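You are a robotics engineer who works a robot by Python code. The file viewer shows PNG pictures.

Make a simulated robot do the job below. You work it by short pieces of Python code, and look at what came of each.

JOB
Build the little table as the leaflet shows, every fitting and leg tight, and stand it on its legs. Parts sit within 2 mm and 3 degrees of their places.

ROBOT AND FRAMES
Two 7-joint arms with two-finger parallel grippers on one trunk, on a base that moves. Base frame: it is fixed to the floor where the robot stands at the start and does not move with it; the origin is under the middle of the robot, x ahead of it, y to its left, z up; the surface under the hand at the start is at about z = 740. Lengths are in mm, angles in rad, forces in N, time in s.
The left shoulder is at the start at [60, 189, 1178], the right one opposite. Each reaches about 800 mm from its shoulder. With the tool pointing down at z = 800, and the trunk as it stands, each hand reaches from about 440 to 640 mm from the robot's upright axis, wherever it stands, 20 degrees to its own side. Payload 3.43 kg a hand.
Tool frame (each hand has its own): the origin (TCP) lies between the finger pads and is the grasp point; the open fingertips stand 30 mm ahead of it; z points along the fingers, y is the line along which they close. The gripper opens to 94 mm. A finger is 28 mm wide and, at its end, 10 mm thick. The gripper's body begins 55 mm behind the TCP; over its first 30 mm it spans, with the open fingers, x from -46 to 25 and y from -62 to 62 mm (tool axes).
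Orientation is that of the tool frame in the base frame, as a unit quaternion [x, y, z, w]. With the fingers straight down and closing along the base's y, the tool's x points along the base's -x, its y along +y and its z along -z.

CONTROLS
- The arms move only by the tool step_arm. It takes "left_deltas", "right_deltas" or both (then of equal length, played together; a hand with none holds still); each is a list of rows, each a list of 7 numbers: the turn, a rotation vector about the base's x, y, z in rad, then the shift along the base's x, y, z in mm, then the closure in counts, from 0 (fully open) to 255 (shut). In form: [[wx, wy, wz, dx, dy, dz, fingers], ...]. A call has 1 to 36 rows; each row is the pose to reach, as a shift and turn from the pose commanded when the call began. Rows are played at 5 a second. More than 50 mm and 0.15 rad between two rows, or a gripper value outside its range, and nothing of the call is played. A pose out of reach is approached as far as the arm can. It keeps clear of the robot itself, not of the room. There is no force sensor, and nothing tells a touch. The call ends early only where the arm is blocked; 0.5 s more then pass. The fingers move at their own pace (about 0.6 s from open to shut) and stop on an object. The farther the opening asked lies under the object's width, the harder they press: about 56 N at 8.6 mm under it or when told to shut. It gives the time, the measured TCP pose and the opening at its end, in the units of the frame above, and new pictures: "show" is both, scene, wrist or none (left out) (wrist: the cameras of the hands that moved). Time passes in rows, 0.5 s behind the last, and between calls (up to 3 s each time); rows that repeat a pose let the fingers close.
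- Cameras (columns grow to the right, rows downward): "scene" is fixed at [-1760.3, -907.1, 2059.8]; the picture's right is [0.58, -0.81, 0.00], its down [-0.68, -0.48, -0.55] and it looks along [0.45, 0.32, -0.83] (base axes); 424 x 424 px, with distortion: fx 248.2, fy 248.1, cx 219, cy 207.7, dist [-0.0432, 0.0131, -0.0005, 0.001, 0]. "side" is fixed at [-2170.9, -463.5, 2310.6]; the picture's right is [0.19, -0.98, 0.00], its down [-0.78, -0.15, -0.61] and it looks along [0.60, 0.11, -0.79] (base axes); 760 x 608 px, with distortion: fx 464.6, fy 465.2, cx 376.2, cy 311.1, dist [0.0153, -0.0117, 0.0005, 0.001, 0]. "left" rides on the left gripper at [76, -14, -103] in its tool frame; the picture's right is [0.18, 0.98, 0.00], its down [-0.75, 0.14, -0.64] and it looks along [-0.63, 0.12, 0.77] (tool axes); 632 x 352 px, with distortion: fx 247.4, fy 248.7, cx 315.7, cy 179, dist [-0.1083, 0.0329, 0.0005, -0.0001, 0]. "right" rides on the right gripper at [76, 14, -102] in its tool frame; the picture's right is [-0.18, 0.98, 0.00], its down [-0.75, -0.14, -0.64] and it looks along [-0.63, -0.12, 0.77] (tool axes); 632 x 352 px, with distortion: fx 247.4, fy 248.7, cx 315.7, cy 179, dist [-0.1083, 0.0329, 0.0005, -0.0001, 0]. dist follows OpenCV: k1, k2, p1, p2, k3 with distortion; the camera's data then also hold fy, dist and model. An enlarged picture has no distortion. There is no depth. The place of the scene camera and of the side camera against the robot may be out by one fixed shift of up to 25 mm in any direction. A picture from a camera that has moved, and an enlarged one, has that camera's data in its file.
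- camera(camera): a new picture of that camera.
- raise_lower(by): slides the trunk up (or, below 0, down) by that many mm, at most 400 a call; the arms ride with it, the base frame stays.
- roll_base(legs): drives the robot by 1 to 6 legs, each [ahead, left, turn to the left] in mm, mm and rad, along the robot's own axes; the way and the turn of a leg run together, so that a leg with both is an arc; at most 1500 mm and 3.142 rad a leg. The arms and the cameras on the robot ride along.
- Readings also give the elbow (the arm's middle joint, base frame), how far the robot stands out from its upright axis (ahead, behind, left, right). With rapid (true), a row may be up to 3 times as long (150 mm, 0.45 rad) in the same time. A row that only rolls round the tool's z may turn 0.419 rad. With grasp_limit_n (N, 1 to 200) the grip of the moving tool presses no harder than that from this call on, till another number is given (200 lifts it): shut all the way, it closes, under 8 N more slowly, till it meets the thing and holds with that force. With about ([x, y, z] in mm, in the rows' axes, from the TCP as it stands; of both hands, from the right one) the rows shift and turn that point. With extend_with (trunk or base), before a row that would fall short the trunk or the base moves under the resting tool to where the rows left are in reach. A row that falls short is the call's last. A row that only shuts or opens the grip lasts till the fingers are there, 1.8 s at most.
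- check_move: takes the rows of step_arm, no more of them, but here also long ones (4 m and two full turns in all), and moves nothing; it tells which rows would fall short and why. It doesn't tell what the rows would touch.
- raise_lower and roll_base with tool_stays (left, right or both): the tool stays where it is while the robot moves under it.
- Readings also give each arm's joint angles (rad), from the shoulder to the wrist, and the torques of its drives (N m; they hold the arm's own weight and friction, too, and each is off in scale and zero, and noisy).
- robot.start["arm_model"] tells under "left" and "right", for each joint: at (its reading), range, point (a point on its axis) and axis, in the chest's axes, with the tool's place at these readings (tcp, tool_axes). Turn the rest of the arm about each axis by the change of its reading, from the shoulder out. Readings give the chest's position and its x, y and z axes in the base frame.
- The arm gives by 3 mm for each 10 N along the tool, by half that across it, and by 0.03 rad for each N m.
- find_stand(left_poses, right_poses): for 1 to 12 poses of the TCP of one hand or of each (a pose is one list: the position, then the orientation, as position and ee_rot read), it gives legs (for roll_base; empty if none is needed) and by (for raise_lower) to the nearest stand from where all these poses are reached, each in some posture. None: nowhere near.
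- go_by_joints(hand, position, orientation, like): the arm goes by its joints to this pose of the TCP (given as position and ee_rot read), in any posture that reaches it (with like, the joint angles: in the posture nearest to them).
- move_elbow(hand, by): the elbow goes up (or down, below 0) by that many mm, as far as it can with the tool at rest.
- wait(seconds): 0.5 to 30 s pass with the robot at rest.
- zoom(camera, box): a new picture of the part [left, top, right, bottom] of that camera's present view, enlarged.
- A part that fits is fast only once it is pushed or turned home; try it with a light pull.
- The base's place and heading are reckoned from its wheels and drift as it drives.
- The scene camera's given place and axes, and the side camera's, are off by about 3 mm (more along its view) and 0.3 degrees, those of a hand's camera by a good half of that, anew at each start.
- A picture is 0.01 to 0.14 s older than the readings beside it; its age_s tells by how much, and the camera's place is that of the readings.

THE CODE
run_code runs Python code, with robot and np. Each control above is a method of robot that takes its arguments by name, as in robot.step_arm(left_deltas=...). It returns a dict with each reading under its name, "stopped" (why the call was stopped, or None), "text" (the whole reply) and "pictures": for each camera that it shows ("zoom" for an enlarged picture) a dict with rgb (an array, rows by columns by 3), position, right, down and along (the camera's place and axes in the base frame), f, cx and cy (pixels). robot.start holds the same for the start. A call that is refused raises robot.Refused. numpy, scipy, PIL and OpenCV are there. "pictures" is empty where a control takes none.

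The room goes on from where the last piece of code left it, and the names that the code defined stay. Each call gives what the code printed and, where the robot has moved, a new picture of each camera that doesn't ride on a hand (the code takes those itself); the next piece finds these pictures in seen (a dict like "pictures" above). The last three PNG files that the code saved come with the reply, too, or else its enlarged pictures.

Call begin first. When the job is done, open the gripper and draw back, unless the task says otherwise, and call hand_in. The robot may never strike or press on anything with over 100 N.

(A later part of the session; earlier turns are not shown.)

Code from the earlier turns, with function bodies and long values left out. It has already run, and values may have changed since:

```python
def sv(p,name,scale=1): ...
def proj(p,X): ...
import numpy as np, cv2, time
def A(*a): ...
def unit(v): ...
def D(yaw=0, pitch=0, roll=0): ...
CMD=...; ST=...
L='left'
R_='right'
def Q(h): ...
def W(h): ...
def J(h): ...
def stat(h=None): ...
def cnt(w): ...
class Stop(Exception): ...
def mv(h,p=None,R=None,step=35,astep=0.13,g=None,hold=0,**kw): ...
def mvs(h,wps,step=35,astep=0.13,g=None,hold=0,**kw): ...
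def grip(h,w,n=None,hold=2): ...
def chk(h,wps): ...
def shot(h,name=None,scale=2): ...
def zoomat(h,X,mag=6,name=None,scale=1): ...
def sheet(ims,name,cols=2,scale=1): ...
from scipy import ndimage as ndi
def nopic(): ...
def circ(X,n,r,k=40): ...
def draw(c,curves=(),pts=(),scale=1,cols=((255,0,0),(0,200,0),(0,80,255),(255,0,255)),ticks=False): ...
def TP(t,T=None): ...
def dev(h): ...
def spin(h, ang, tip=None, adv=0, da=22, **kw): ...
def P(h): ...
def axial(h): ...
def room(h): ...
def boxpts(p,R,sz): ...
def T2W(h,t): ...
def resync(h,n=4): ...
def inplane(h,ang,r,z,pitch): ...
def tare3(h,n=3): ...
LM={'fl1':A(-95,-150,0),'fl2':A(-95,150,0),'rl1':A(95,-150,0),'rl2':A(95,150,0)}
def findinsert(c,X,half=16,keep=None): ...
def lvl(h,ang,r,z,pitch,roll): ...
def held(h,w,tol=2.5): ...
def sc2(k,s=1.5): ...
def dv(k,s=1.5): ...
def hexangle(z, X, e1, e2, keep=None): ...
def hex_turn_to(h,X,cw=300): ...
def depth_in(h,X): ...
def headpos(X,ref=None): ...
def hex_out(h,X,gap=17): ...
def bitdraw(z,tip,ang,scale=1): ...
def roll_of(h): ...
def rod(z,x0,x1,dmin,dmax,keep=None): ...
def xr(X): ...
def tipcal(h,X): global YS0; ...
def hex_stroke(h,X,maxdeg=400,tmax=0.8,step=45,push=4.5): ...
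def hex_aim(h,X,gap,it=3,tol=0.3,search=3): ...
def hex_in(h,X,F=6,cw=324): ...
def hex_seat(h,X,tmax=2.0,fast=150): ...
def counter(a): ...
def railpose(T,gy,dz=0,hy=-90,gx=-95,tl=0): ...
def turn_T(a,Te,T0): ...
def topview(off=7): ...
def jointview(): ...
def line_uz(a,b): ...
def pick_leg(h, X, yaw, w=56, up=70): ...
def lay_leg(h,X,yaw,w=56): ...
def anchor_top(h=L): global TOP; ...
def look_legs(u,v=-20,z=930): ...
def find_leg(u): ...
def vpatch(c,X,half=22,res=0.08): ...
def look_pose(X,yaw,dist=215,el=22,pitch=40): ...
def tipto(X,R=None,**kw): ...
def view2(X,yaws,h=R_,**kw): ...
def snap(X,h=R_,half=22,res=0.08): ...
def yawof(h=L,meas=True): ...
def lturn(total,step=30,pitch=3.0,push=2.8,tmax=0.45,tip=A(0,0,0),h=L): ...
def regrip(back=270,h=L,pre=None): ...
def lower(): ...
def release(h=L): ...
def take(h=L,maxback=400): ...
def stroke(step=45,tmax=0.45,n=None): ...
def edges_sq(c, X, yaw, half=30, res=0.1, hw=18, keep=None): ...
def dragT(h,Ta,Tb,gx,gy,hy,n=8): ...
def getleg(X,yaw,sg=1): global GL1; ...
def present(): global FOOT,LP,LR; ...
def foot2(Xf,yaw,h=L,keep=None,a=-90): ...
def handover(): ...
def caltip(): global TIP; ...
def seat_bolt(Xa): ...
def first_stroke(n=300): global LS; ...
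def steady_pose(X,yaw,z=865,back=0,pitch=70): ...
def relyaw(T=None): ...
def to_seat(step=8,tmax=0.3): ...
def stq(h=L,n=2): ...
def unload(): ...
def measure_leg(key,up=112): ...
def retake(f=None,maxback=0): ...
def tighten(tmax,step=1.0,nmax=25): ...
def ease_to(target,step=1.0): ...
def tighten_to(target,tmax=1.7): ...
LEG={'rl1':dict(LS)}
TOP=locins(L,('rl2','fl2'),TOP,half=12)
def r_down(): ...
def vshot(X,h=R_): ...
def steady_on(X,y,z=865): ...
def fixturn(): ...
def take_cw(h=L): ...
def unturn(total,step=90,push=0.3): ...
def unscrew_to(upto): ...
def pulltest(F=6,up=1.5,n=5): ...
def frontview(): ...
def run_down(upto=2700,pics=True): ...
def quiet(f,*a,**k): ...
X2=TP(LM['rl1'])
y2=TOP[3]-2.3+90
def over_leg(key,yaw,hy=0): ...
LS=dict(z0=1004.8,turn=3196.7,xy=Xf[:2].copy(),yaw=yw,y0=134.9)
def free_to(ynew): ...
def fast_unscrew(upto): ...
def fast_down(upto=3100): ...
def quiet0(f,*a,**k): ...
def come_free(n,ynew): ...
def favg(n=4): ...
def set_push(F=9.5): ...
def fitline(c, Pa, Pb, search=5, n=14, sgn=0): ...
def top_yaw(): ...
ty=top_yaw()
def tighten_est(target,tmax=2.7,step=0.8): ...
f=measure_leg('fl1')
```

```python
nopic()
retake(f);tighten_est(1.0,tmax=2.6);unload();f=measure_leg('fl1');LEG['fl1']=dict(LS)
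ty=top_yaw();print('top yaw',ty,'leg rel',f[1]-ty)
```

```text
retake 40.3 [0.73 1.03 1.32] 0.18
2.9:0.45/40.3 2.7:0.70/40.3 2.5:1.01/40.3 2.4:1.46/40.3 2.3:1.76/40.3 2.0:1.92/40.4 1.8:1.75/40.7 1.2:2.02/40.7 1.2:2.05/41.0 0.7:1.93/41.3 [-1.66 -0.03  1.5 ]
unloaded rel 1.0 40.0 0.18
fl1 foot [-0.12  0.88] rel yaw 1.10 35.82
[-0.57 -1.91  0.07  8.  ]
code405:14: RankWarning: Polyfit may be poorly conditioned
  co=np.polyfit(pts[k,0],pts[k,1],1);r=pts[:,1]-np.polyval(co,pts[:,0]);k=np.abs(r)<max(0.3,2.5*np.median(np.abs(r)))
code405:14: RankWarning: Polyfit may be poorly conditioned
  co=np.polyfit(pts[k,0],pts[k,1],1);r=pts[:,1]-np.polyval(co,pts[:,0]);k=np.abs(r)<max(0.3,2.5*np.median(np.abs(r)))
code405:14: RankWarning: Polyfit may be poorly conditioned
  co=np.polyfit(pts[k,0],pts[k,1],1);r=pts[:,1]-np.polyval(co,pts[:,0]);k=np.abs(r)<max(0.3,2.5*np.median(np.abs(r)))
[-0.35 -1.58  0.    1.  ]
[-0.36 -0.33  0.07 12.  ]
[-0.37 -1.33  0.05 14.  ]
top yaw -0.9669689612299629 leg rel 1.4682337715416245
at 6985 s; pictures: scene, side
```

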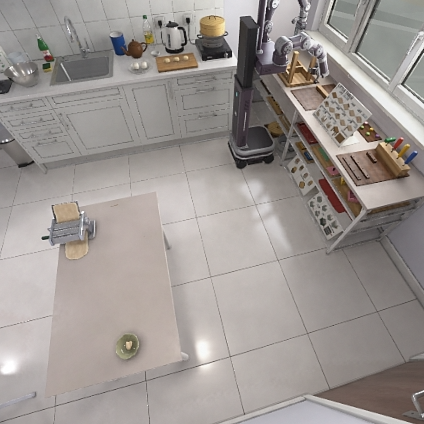

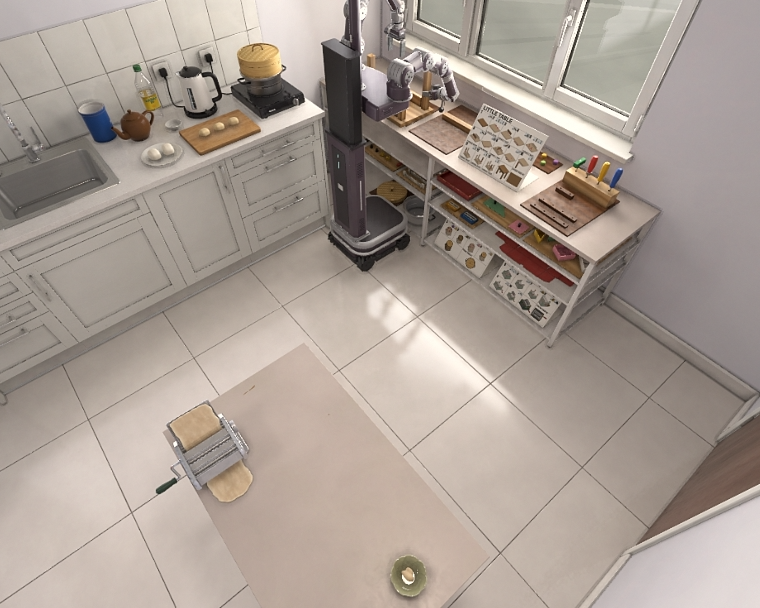

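```python
nopic()
TOP=A(547.8,371.3,770.9,-0.85)
grip(R_,70,hold=3);mv(R_,*steady_pose(X2,y2,z=882,back=85),step=15)
Xi=TP(LM['rl1']);mv(R_,*look_pose(Xi,95),step=20,astep=.1,g=cnt(94),hold=1)
Xf,yw=over_leg('rl1',TOP[3]-2)
LS=dict(z0=1003.8,turn=3203.5,xy=Xf[:2].copy(),yaw=yw,y0=yw+3203.5)
retake()
for k in range(7): spin(L,-2);print(round(stq(),2),W(L),end=' | ')
fixturn();fast_unscrew(175);print(LS,yawof(),room(L),J(L));print(pulltest());release();fixturn();take_cw();print(LS['turn'],yawof(),room(L))
sheet([snap(Xi,half=30,res=.12)],'z1.png',1)
```

```text
resync left [ 0.3  -0.29 -0.12] [-0.09 -0.4   0.13]
foot2 [ 0.53  0.34 -0.64] [0.02 0.02] -3.16 -2.62
rl1 [ 641.1   220.25 1039.26] rel -2.04
retake 39.6 [-0.15  0.8  -0.28] 0.01
-1.27 39.6 | -1.01 40.1 | -0.18 40.1 | -0.23 40.1 | -0.2 40.1 | -0.16 40.1 | -0.1 40.1 | {'z0': 1003.8, 'turn': np.float64(175.0), 'xy': array([641.1 , 220.25]), 'yaw': 99.73967163512492, 'y0': np.float64(3200.612514473043)} -124.46268242859149 (np.float64(50.076511294433956), np.float64(276.5094319301353)) [-0.2   0.78  0.42  1.18  0.    0.75 -1.98]
pull at turn 175: -10 N, rose 0.0 True
True
175.18931351173114 -124.5768771324623 (np.float64(49.90462395589471), np.float64(276.6813192686746))
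at 7153 s; pictures: scene, side, z1.png
```

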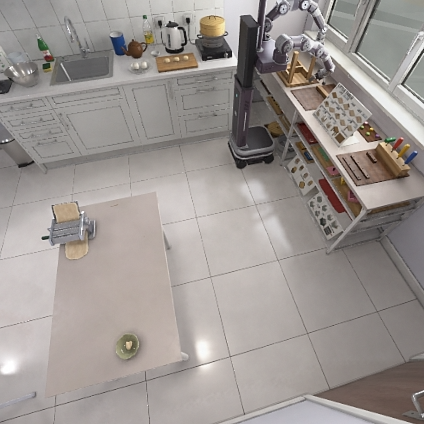

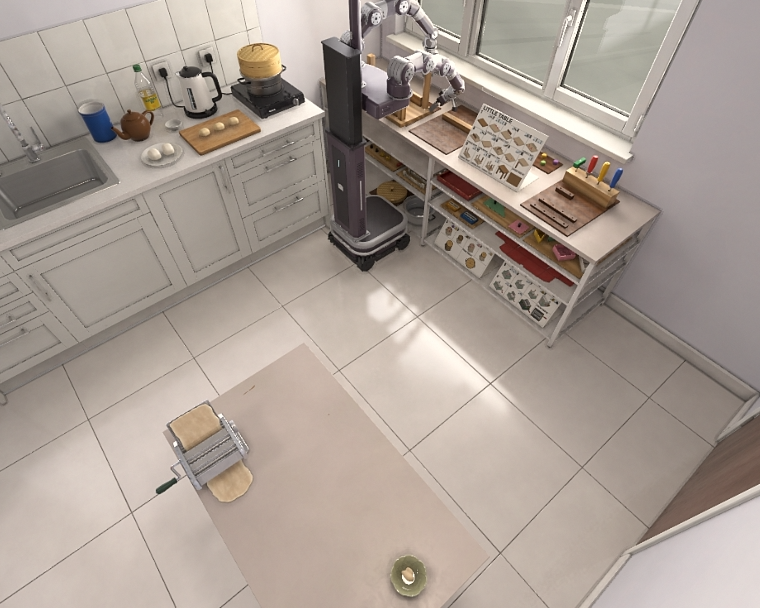

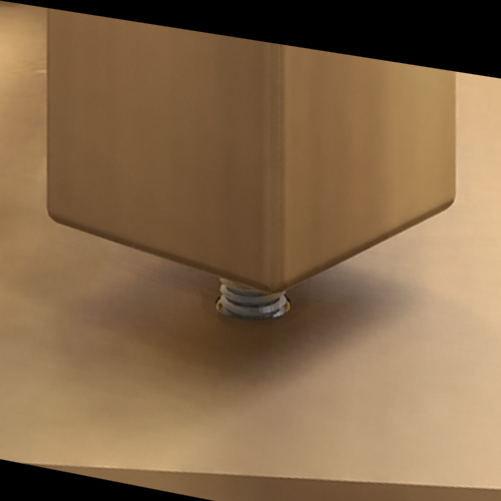

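```python
nopic()
z1=come_free(271.7,147.2)
V=view2(Xi,(95,40));print([v[1] for v in V],dev(L),CMD[L][0],z1)
```

```text
85:0.00/4N/1004.2 -4:0.00/3N/1005.0 -94:0.05/4N/1004.9 -96:0.09/4N/1004.9 39.9
rose 7.5 (-3.0378667040441507, 1.000000000000005) [-2.29 -0.44  1.  ] 146.85813495618214 (np.float64(321.60121040693105), np.float64(4.984732817638172))
[array([ 1.  ,  0.09, -0.  ]), array([ 0.64, -0.77,  0.  ])] [-2.29 -0.3   0.9 ] [ 641.1   220.25 1011.4 ] 1004.9000000000002
at 7169 s; pictures: scene, side, z1.png
```

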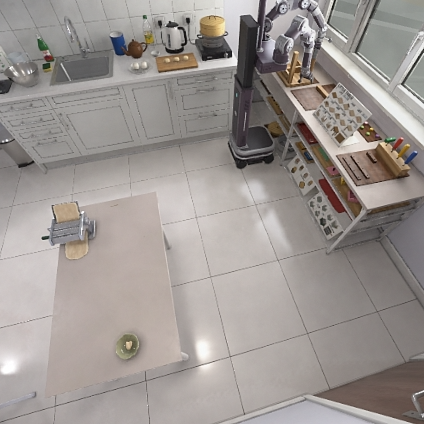

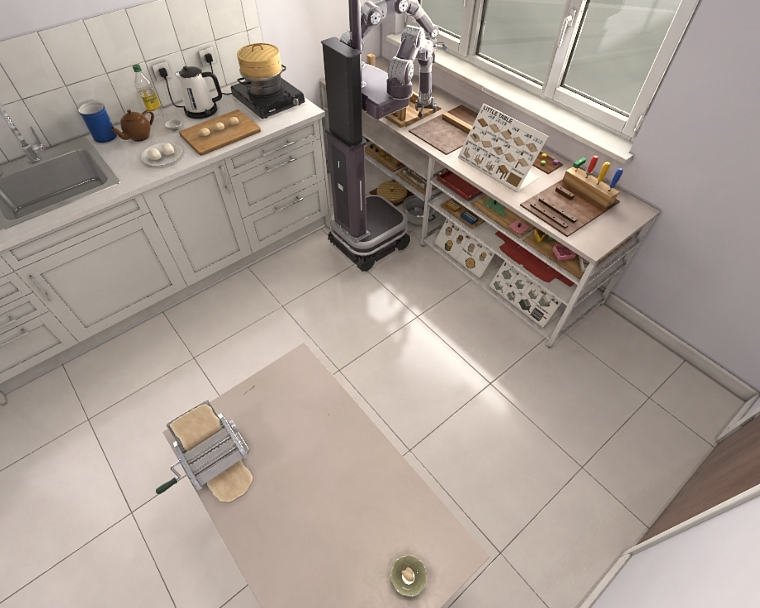

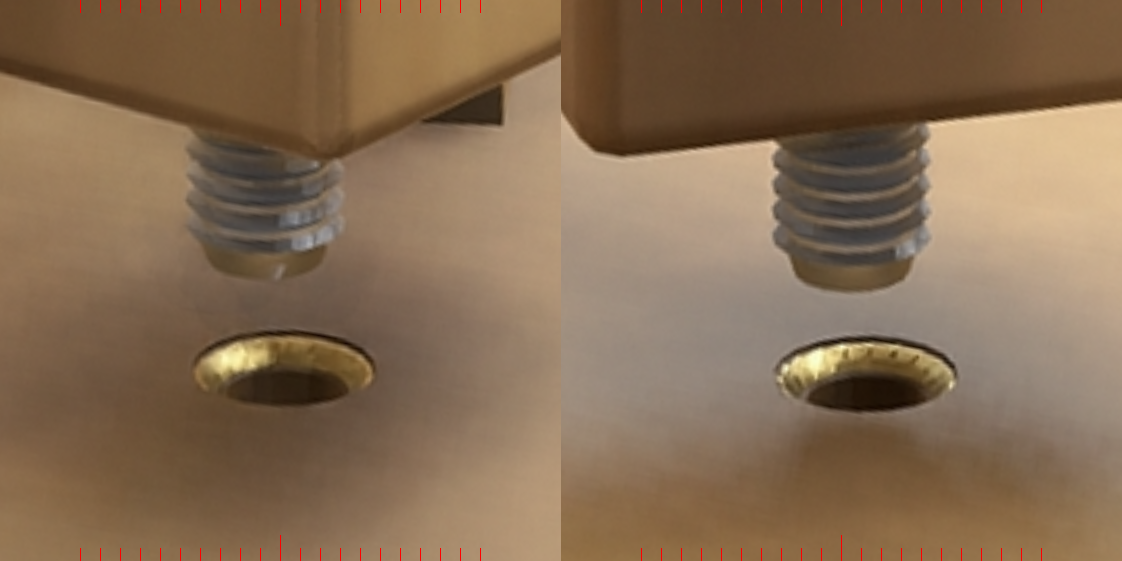

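```python
nopic()
TIP=A(0,0,235.8);Xa=A(641.1+0.5,220.25-0.1,770.9);tare3(L,3);seat_bolt(Xa);print(yawof(),P(L))
if P(L)[2]>z1+1.5: raise Stop('high')
set_push(10.2)
ok=first_stroke(300);LS['z0']=1003.8;LS['xy']=A(641.3,220.2);print(LS)
ok=ok or pulltest(F=8)
if ok:
    fast_down(3150);sheet([snap(Xi,half=30,res=.12)],'z2.png',1)
    X1=TP(LM['fl1']);y1=TOP[3]+1.5+90
    mv(R_,A(540,95,880),D(70,50),step=25,astep=.1);steady_on(X1,y1)
    to_seat(step=4,tmax=0.45)
```

```text
1.5 [0.1 1.3] [-1.02  0.27  1.3 ] [ 1.4  0.3 -0.1]
0 [0.5 0.4] [0.32 0.17 0.4 ] [ 0.5 -0.  -0.5]
-1.5 [-0.2 -0.7] [-0.51  0.75 -0.7 ] [-0.9  0.4  0.2]
-3 [0.4 1.4] [-0.32 -0.17  1.4 ] [-0.3  0.  -0.4]
-4.5 [5.5 2.9] [-0.17  0.11  2.9 ] [ 2.  -0.1 -5.5]
-6 [8.4 3.7] [-0.09  0.74  3.7 ] [ 3.5 -0.3 -8.4]
146.85824668851748 [ 641.51  220.89 1004.4 ]
push 10.7 146.85816520545583
30:0.02/10N/1004.7 60:0.01/9N/1004.7 90:0.04/8N/1005.2 120:0.01/8N/1005.1 150:0.08/7N/1005.0 180:0.02/9N/1004.3 210:0.02/5N/1003.9 240:0.03/8N/1003.8 270:0.00/8N/1003.7 300:0.07/8N/1003.5
[2.1 0.7] 0.1
[-3.3 -1.3] 0.1
[-9.7 -3.3] 0.1
(0.37730680090582536, 0.6000000000000258) [0.83 0.66 0.6 ] -152.73650760095742 (np.float64(22.001579333023606), np.float64(304.58436389154565)) True
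{'z0': 1003.8, 'turn': 300, 'xy': array([641.3, 220.2]), 'y0': 146.85816520545583}
resync right [-0.79 -0.25  1.18] [ 0.19 -0.07 -0.08]
steady 39.1 [ 0.3   1.06 -1.7 ] [-0.1  1.9  0.6]
take w 39.8 dev [-0.73 -0.49 -0.16] F [-0.2 -1.4  0.1] room [321.   5.] q6 0.73
seat at 3206.0 rel 3.0 tq 1.27 40.2
at 7355 s; pictures: scene, side, z2.png, z1.png
```

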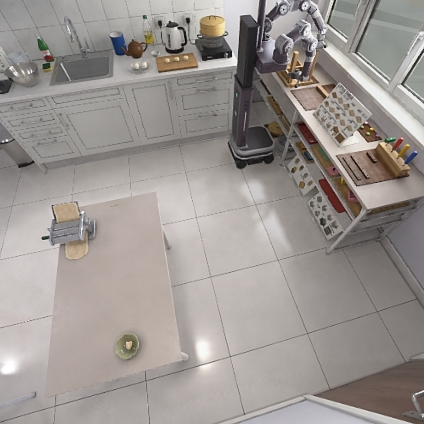

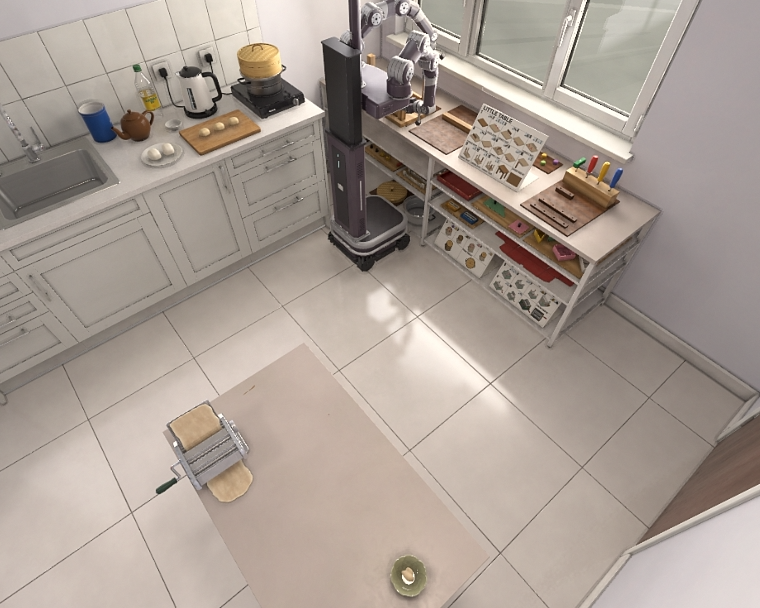

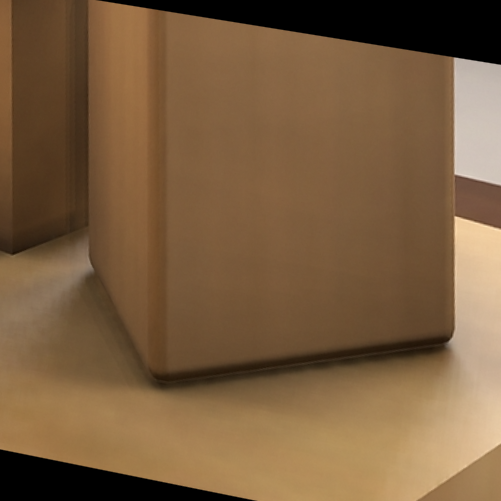

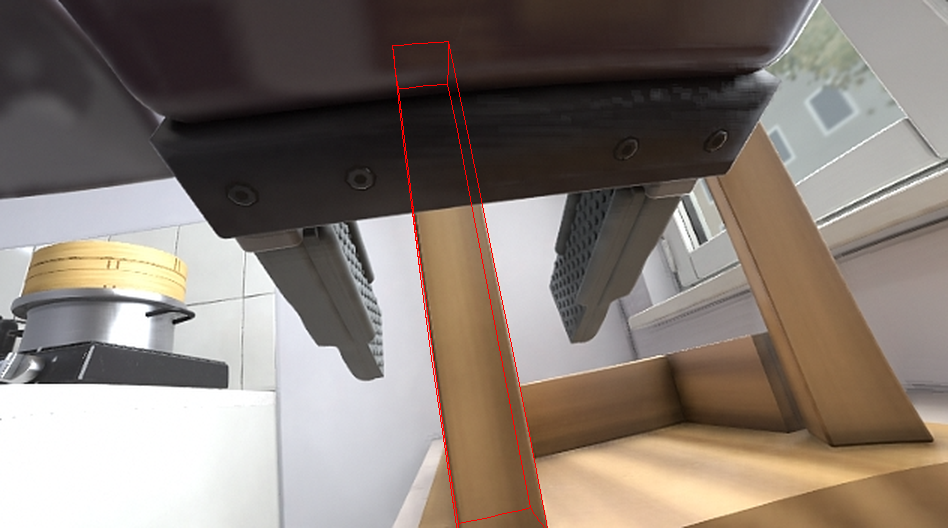

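```python
nopic()
tighten_est(-1.3,tmax=2.08);unload();f=measure_leg('rl1');LEG['rl1']=dict(LS)
grip(R_,70,hold=3);mv(R_,*steady_pose(X1,y1,back=80),step=15)
ty=quiet0(top_yaw);print('top yaw',ty,'leg rel',(f[1]-ty+45)%90-45)
z=zoomat(L,TP(LM['rl2']),6);fi=findinsert(z,TP(LM['rl2']),10);print(fi,TP(LM['rl2']))
mv(R_,A(500,70,920),D(50,55),astep=.1);mv(R_,*inplane(R_,12,380,950,45),astep=.1);r_down();resync(R_)
X,yaw,im=find_leg(685);sv(dict(rgb=im),'z1.png');stat()
print(chk(R_,[(X+A(0,0,110),D(-45)),(X+A(0,0,90),D(-90+yaw)),(X+A(0,0,7),D(-90+yaw))]))
```

```text
3.4:1.34/40.2 2.9:1.51/40.2 2.3:1.65/40.2 1.5:1.84/40.2 1.4:1.86/40.2 0.6:2.02/40.2 -0.0:2.16/40.2 [ 0.16  1.2  -1.7 ]
unloaded rel -1.7 40.2 0.03
rl1 foot [ 1.19 -1.6 ] rel yaw -0.82 35.97
top yaw -0.9933691877266841 leg rel -0.6724157435387497
(array([645.84, 519.31, 770.9 ]), np.float64(5.588610384733717)) [645.01 519.87 770.9 ]
resync right [ 0.76  0.62 -0.4 ] [-0.15  0.07  0.06]
right p [530.68 -10.24 990.7 ] err [-0.7  -1.02  0.7 ] rerr [ 0.1  -0.21 -0.16] w 70.0 q [-0.14  0.41  0.76  1.54  0.01  0.42  0.  ]
resync right [ 0.06 -0.25 -0.45] [ 0.13 -0.19 -0.19]
leg [685.09 -42.5  785.5 ] 0.85 len 267.6 res 0.1
left p [ 520.63  370.08 1116.3 ] err [0.63 0.08 1.3 ] rerr [-0.26  0.02 -0.21] w 94.3 q [ 0.16  0.18  0.53  1.74  0.01  0.69 -0.17]
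right p [701.15 -19.95 929.4 ] err [ 1.15  0.05 -0.6 ] rerr [0.06 0.15 0.04] w 9.8 q [-0.08  1.19  0.34  0.76  0.    0.86  0.08]
base [101.75 124.82  -0.  ] chest z 1252.9 t 7385.2
every row is in reach
at 7385 s; pictures: scene, side, z1.png
```

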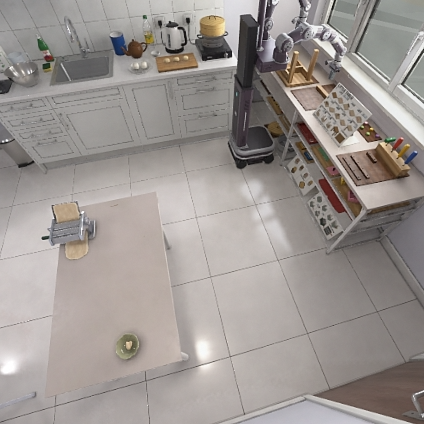

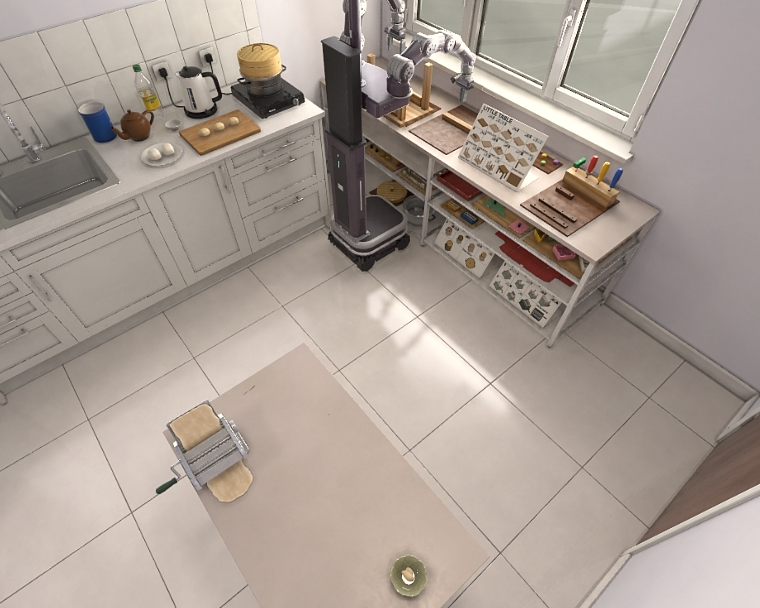

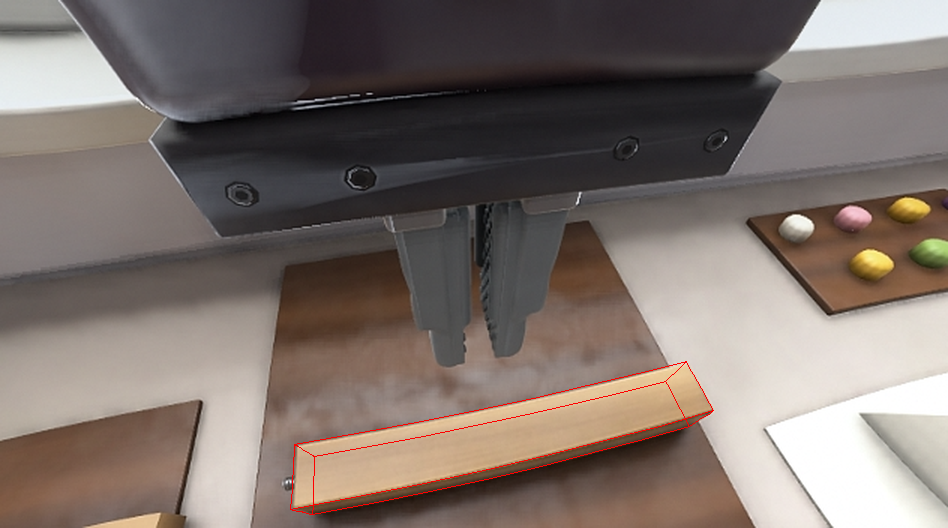

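```python
nopic()
TOP=A(548.2,371.0,770.9,-0.95)
getleg(X,yaw,-1)
mv(R_,A(560,-20,960),step=15);held(R_,35.5,2.5)
mv(R_,*lvl(R_,8,370,990,0,0),step=15,astep=.08);held(R_,35.5,2.5);stat(R_)
present()
```

```text
resync right [-0.02  0.1   0.23] [0.26 0.02 0.13]
grip 35.5 [-0.28 -0.28 -0.9 ] [ 1.9 -0.9 -1.1]
(array([-0.,  0., 25.]), array([[-0., -0., -1.],
       [-1.,  0.,  0.],
       [ 0.,  1., -0.]]))
right p [531.22 -11.24 989.4 ] err [-0.29 -1.87 -0.6 ] rerr [-0.15  0.05 -0.31] w 35.4 q [-0.14  0.43  0.73  1.55 -0.    0.42  0.01]
resync right [ 1.71  0.53 -0.25] [0.02 0.11 0.42]
resync left [-0.4  -0.45  0.7 ] [ 0.22 -0.05 -0.07]
foot [-1.98  1.32  0.  ] (np.float64(22.115597847165343), np.float64(35.696193126182905))
at 7427 s; pictures: scene, side, z1.png
```

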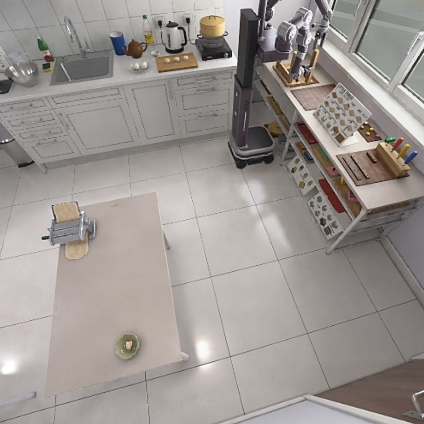

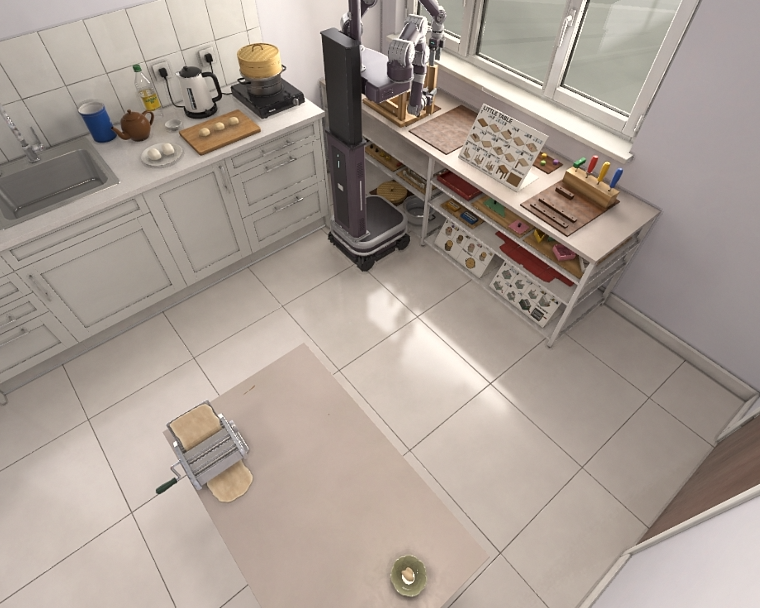

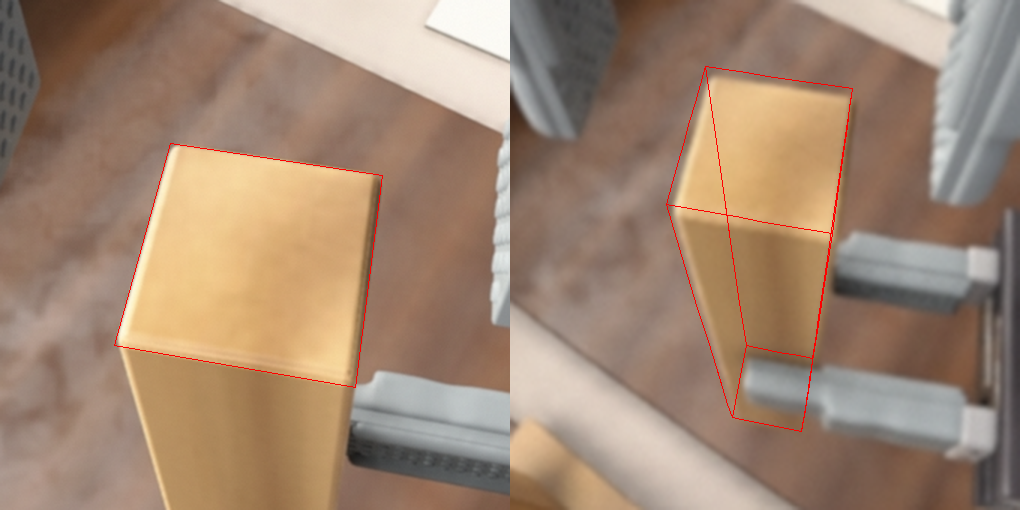

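```python
nopic()
handover();caltip();TIP[2]=236
Xi=TP(LM['rl2']);print(Xi)
mv(R_,A(450,20,930),D(25,45),step=20)
tipto(A(547,150,900),step=20);tipto(A(547,330,880),D(130),step=20,astep=.08);tipto(A(600,470,880),D(147),step=20,astep=.08);tipto(Xi+A(0,0,109),D(147),step=20,hold=1)
resync(L);tipto(Xi+A(0,0,109),D(147),hold=2);stat();print(room(L))
z=zoomat(L,Xi,5);fi=findinsert(z,Xi,10);print(fi[0]-Xi if fi else None)
sv(dict(rgb=draw(z,[circ(Xi,(0,0,1),4.6),boxpts(T2W(L,(TIP[0]*.6,TIP[1]*.6,89)),Q(L),(36,36,269))],scale=1.5)),'z2.png')
for yaw,dist,el in ((62,600,24),(62,570,24),(46,540,20)):
    print(look_pose(Xi,yaw,dist,el,40)[0],chk(R_,[(A(440,40,980),D(50,40)),look_pose(Xi,yaw,dist,el,40)]))
```

```text
foot2 [-1.64  0.27 -1.29] [0.47 0.47] 22.12 21.78
grip 39.8 [ 0.04 -1.14  0.29] [-0.17 -1.64  0.  ] [-5.2  2.6  2.5] [ 0.8  1.3 -1. ]
resync left [ 0.21 -0.59 -0.71] [0.14 0.09 0.07]
tip [-2.52 -0.42 -0.24] [-0.1  0.1 -0.1  0.1]
[645.67 519.4  770.9 ]
resync left [ 0.11  0.47 -0.32] [-0.18  0.33 -0.07]
left p [ 648.38  517.38 1115.3 ] err [ 0.82 -0.31 -0.6 ] rerr [0.21 0.25 0.02] w 39.8 q [ 0.39  0.89  0.3   1.02 -0.01  0.94  2.17]
right p [449.74  22.58 929.5 ] err [-0.26  2.58 -0.5 ] rerr [-0.17 -0.02  0.07] w 94.1 q [-0.15  0.73  1.36  1.46 -0.21 -1.18 -0.12]
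base [101.9  124.82  -0.  ] chest z 1326.2 t 7470.2
(np.float64(287.9112920532387), np.float64(38.67465117133058))
None
[ 434.47   92.36 1008.75] every row is in reach
[448.55 118.85 995.4 ] every row is in reach
[366.62 210.28 938.16] right hand would fall short: row 2 (row 2: the arm would meet the robot's body; short by 49.0 mm and 0.017 rad; the last pose is in reach with the trunk moved by -300.0 mm; with extend_with the robot looks for a place from which the rows are in reach)
at 7470 s; pictures: scene, side, z1.png, z2.png
```

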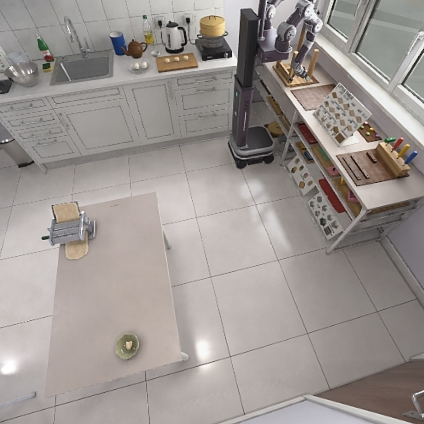

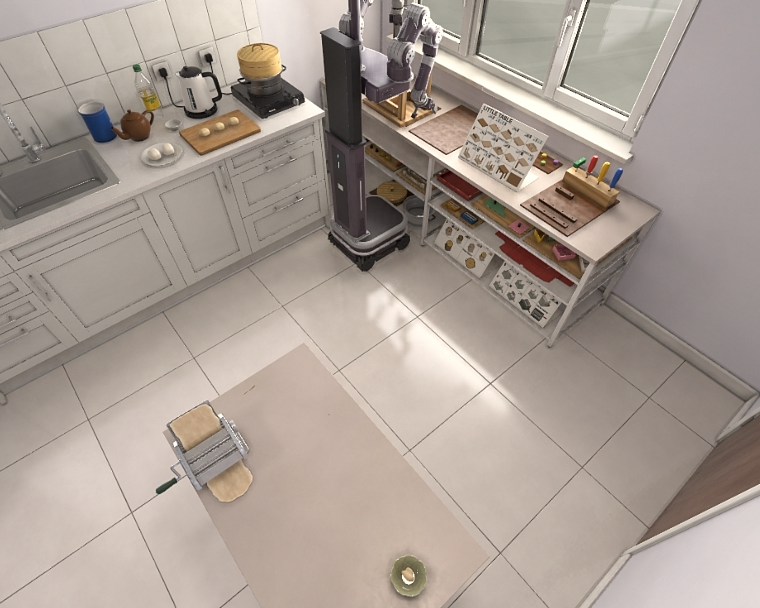

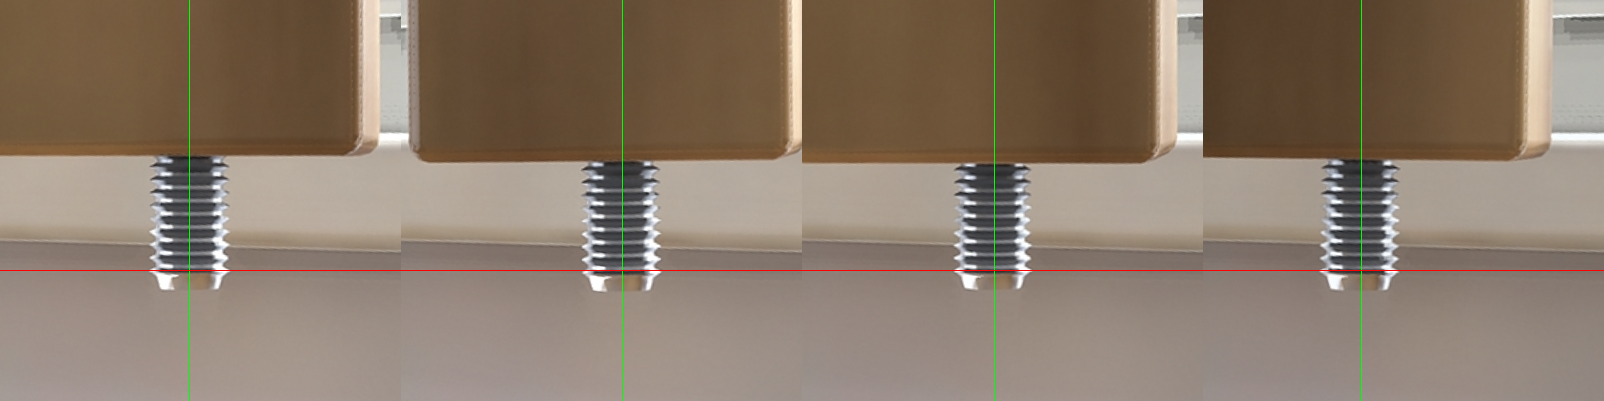

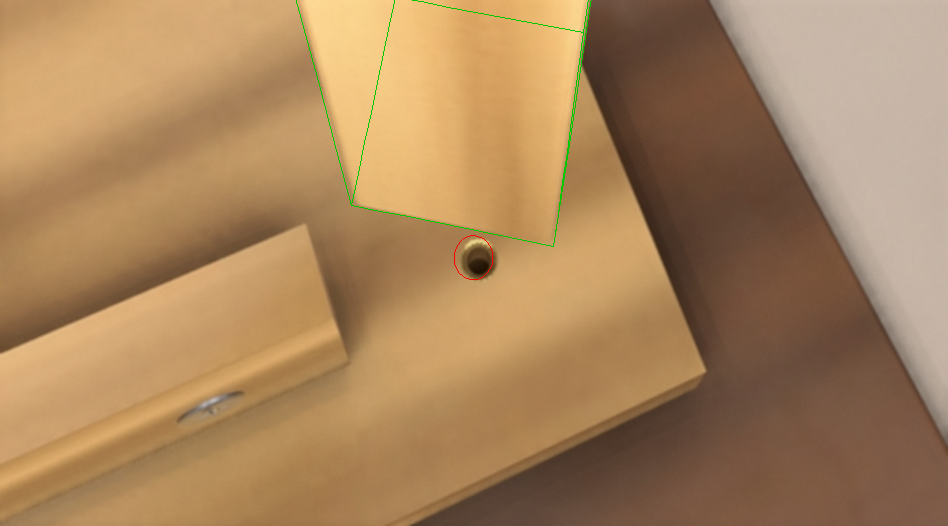

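```python
nopic()
TIP[2]=236.7;Xi=Xi+A(0.5,0.8,0)
ys=58.0+TOP[3]+90+0.3
tipto(Xi+A(0,0,25),D(ys),step=15,hold=1);resync(L);tipto(Xi+A(0,0,20),D(ys),hold=2);tare3(L,3);tipto(Xi+A(0,0,4),step=5,hold=2)
mvs(R_,[(A(440,40,980),D(50,40)),look_pose(Xi,62,580,24,40)],step=25,astep=.1,hold=2);a,ea=vshot(Xi);c=shot(R_);print(ea,dev(L),axial(L))
sheet([a,c],'z1.png',2)
```

```text
resync left [-0.28  0.04  0.58] [-0.07 -0.12  0.17]
[ 0.88 -0.47  0.  ] [0.62 0.15 0.8 ] (-0.4590574448862403, 0.8000000000001821)
at 7480 s; pictures: scene, side, z1.png
```

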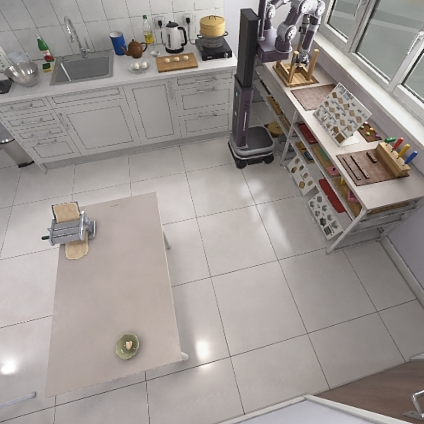

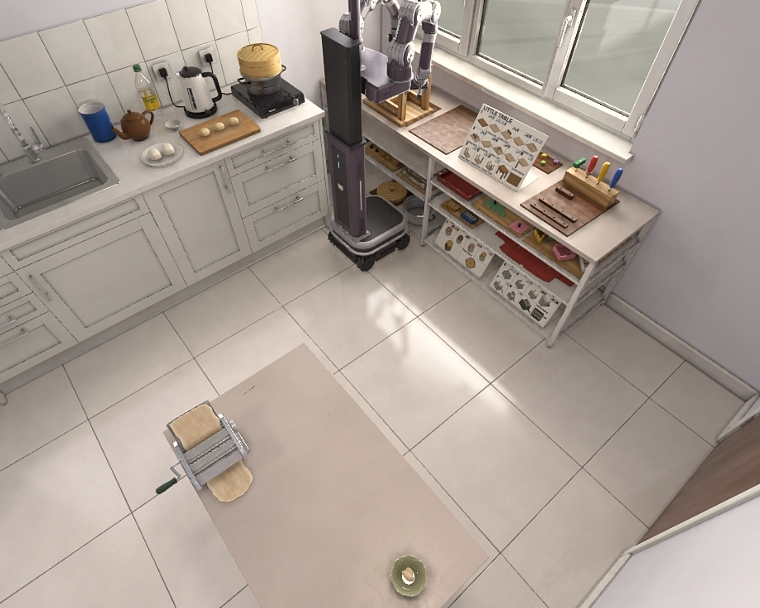

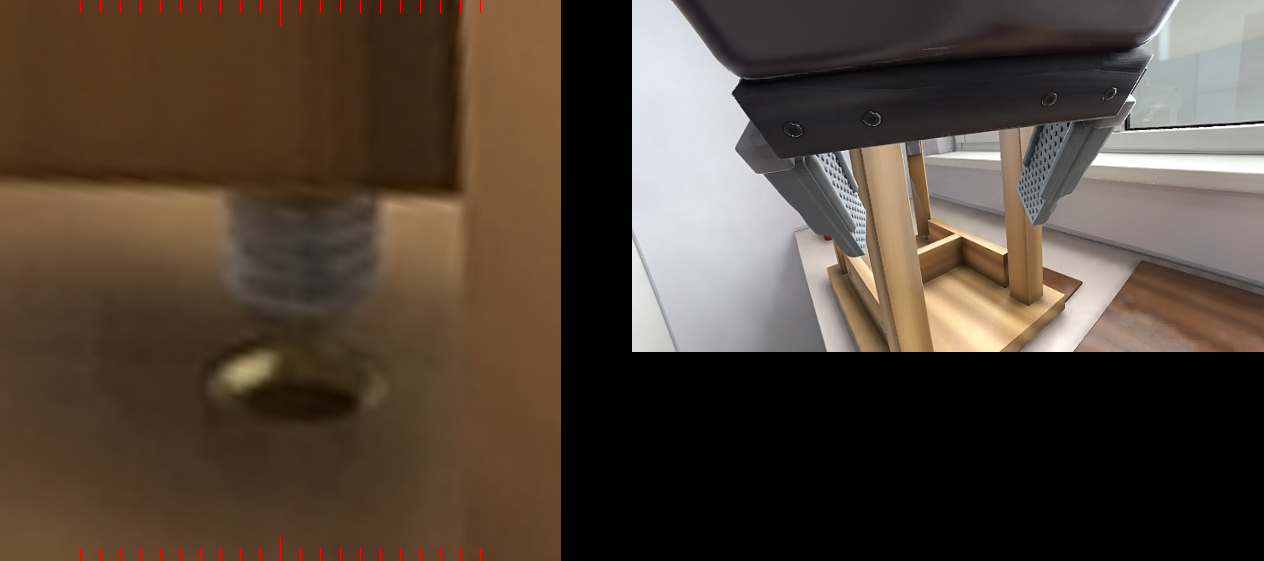

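```python
nopic()
Xa=Xi.copy();seat_bolt(Xa);print(yawof(),P(L),P(L)[2]-770.9-TIP[2])
```

```text
1.5 [-1.2 -0.4] [-0.35  1.3  -0.4 ] [-2.7 -1.7  1.2]
0 [-1.1 -1.3] [-0.09  0.3  -1.3 ] [-1.7 -1.1  1.1]
-1.5 [1.2 0.6] [-1.29 -0.03  0.6 ] [-1.1 -0.3 -1.2]
-3 [7.5 2.1] [-1.29  0.11  2.1 ] [ 3.8  1.5 -7.5]
147.50197571063075 [ 646.78  518.61 1006.7 ] -0.899999999999693
at 7483 s; pictures: scene, side, z1.png
```

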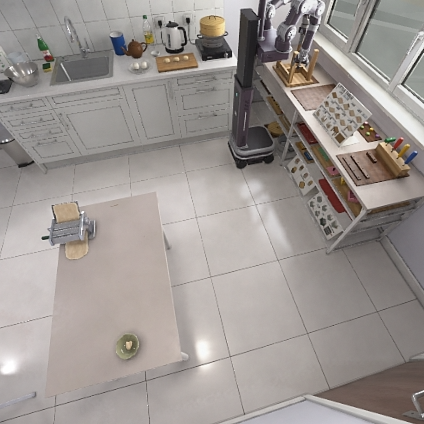

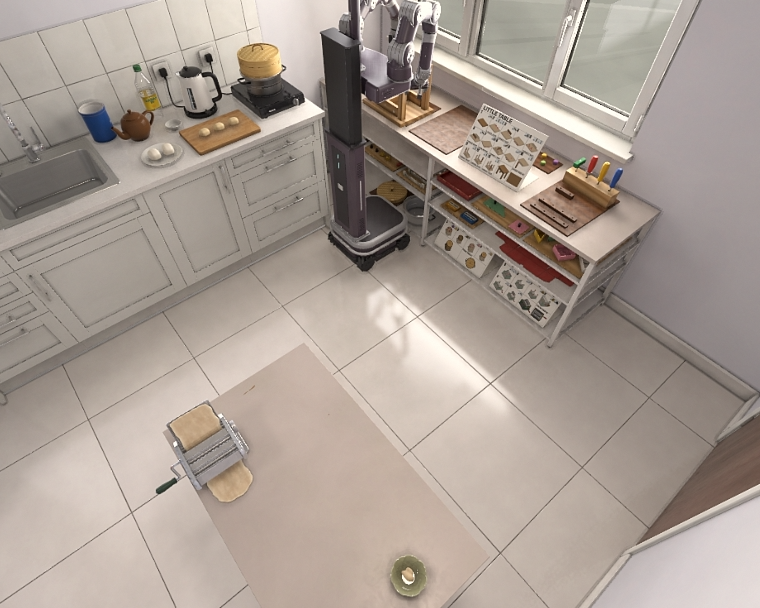

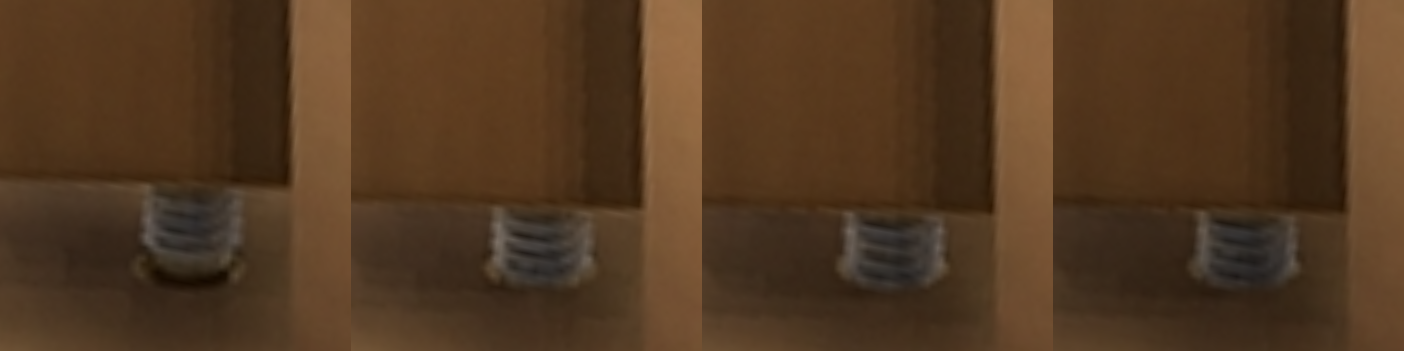

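```python
nopic()
tipto(Xa+A(0,0,3),step=5,hold=1);Xa=Xi+1.5*A(0.47,0.88,0);tipto(Xa+A(0,0,3),step=5,hold=2);tare3(L,3)
seat_bolt(Xa);print(yawof(),P(L),P(L)[2]-770.9-TIP[2])
```

```text
1.5 [-1.  -1.7] [ 0.42 -0.4  -1.7 ] [-1.6 -0.5  1. ]
0 [-0.5 -1. ] [ 0.29  0.17 -1.  ] [-1.1 -0.5  0.5]
-1.5 [3.6 0. ] [-0.07 -0.18  0.  ] [ 1.2  0.6 -3.6]
-3 [7.8 2.3] [-0.48  0.53  2.3 ] [ 5.5  2.3 -7.8]
147.50197571063075 [ 648.3   520.35 1006.9 ] -0.6999999999997613
at 7488 s; pictures: scene, side, z1.png
```

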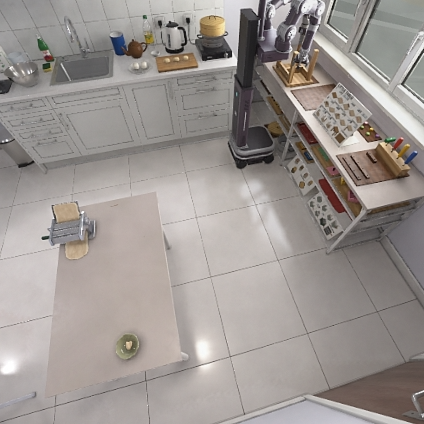

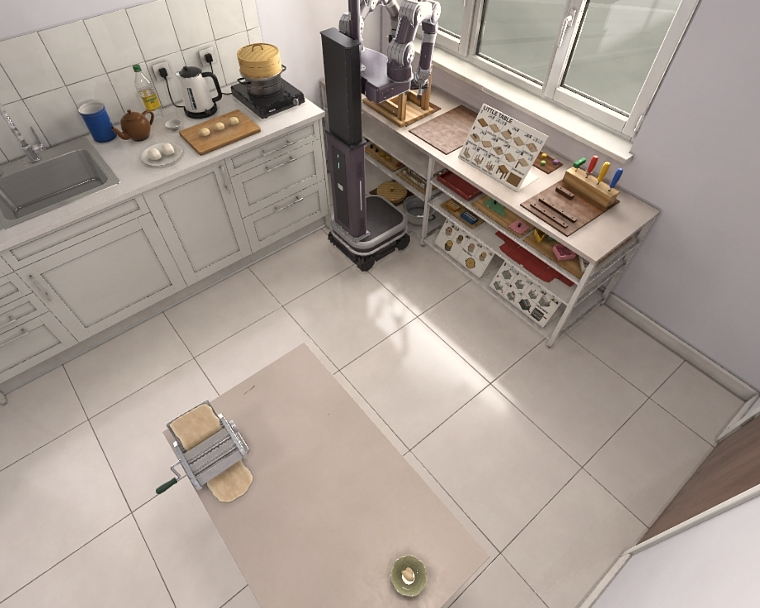

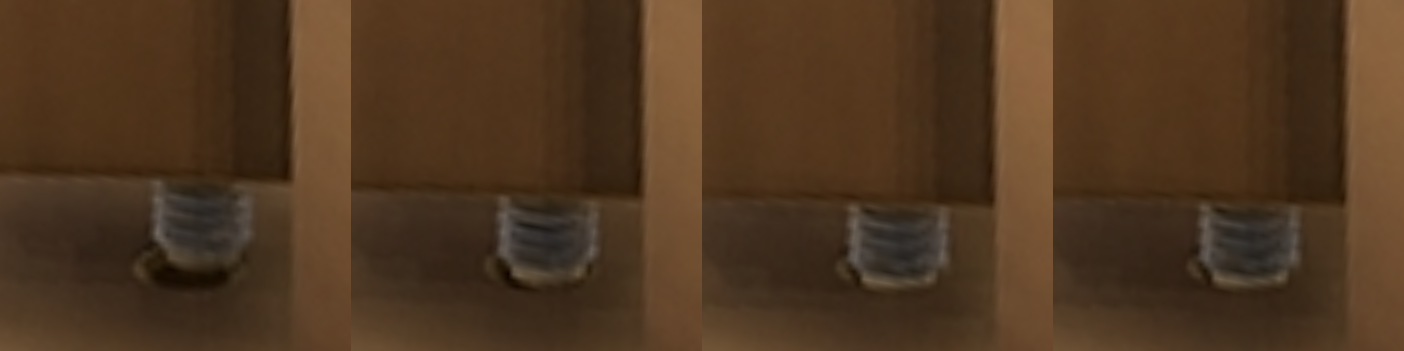

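```python
nopic()
tipto(Xa+A(0,0,3),step=5,hold=1);Xa=Xi+0.6*A(0.47,0.88,0)-0.4*A(0.88,-0.47,0)
tipto(Xa+A(0,0,3),D(ys-45),step=5,hold=2);tare3(L,3);ims=[]
for dz in (1,-0.5,-2,-3):
    tipto(Xa+A(0,0,dz),step=5,hold=1);print(dz,np.round(axial(L),1))
ims.append(snap(Xi,half=14,res=.08))
for k in range(3):
    tipto(Xa+A(0,0,-3.5-0.7*k),D(ys-30+15*k),astep=.1,hold=2);print(np.round(axial(L),1),round(P(L)[2]-770.9-TIP[2],1),yawof());ims.append(snap(Xi,half=14,res=.08))
sheet(ims,'z1.png',4)
```

```text
1 [ 0.3 -1.7]
-0.5 [-1.   0.4]
-2 [2.9 1.9]
-3 [6.4 2.9]
[8.3 2. ] -1.5 117.27176326510072
[9.5 3. ] -1.2 132.48646524980538
[12.1  3.7] -1.2 147.43102675751595
at 7497 s; pictures: scene, side, z1.png
```

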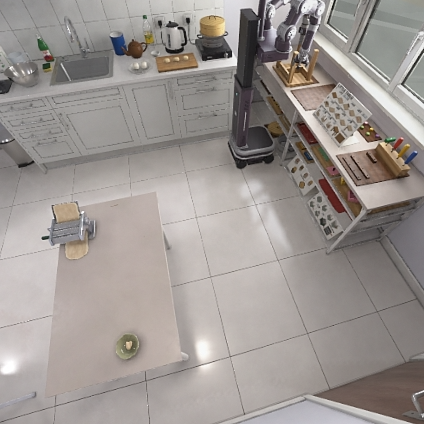

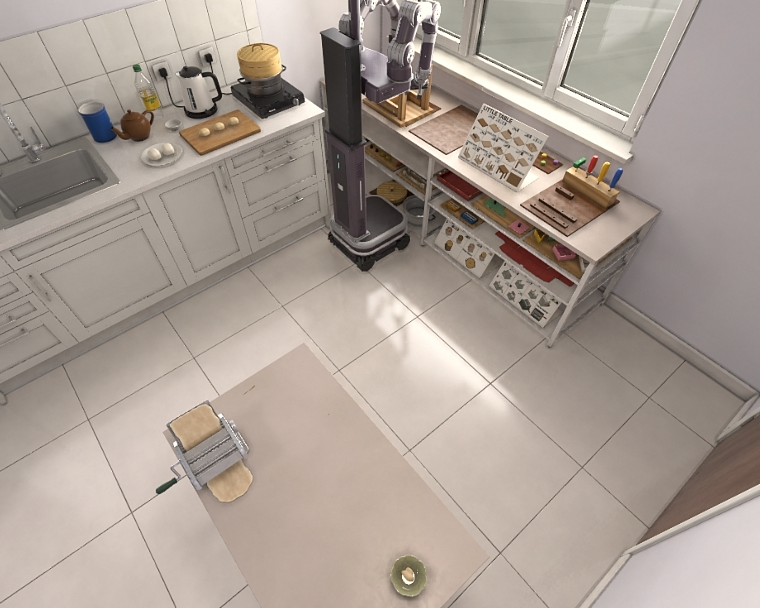

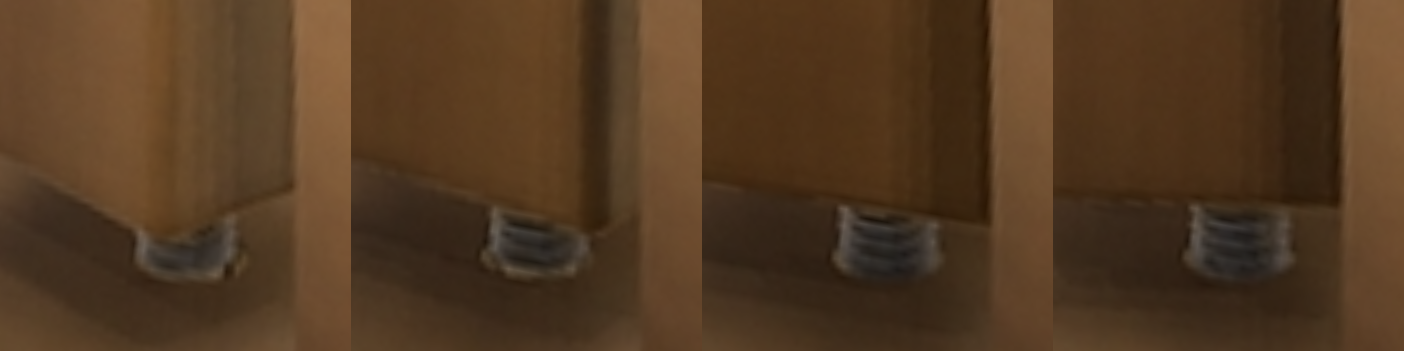

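```python
nopic()
set_push(10.3)
ok=first_stroke(282);print(LS);LS['z0']=1005.0
ok=ok or pulltest(F=8)
sheet([snap(Xi,half=20,res=.08)],'z2.png',1)
if ok:
    fast_down(3150);sheet([snap(Xi,half=30,res=.12)],'z3.png',1)
    X2=TP(LM['rl1']);y2=TOP[3]-0.7+90;print(ST['chest position'],chk(R_,[(A(520,60,930),D(75,55)),steady_pose(X2,y2,z=882,back=75),steady_pose(X2,y2,z=882)]))
```

```text
push 11.5 147.50202938223507
30:0.02/10N/1007.1 60:0.09/9N/1006.4 90:0.07/8N/1006.8 120:0.05/10N/1005.1 150:0.02/9N/1005.8 180:0.04/10N/1005.4 210:0.05/10N/1006.0 240:0.01/6N/1004.6 270:0.04/5N/1005.3 282:0.06/10N/1005.5
[4.3 1.1] 0.0
[-1.8 -0.9] 0.0
[-6.9 -2.9] 0.0
[-15.3  -4.8] 0.1
(1.3479354680822995, 0.49999999999999994) [ 1.86 -0.41  0.5 ] -134.56530120782384 (np.float64(5.271211715203578), np.float64(321.3147315093657)) True
{'z0': np.float64(1006.4000000000002), 'turn': 282, 'xy': array([646.11, 520.92]), 'y0': 147.50202938223507}
[161.1, 12.5, 1327.7] right hand would fall short: row 2, 3 (row 2: the arm is stretched; short by 9.0 mm and 0.017 rad; the last pose is in reach with the trunk moved by -100.0 mm; with extend_with the robot looks for a place from which the rows are in reach)
at 7648 s; pictures: scene, side, z2.png, z3.png
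```

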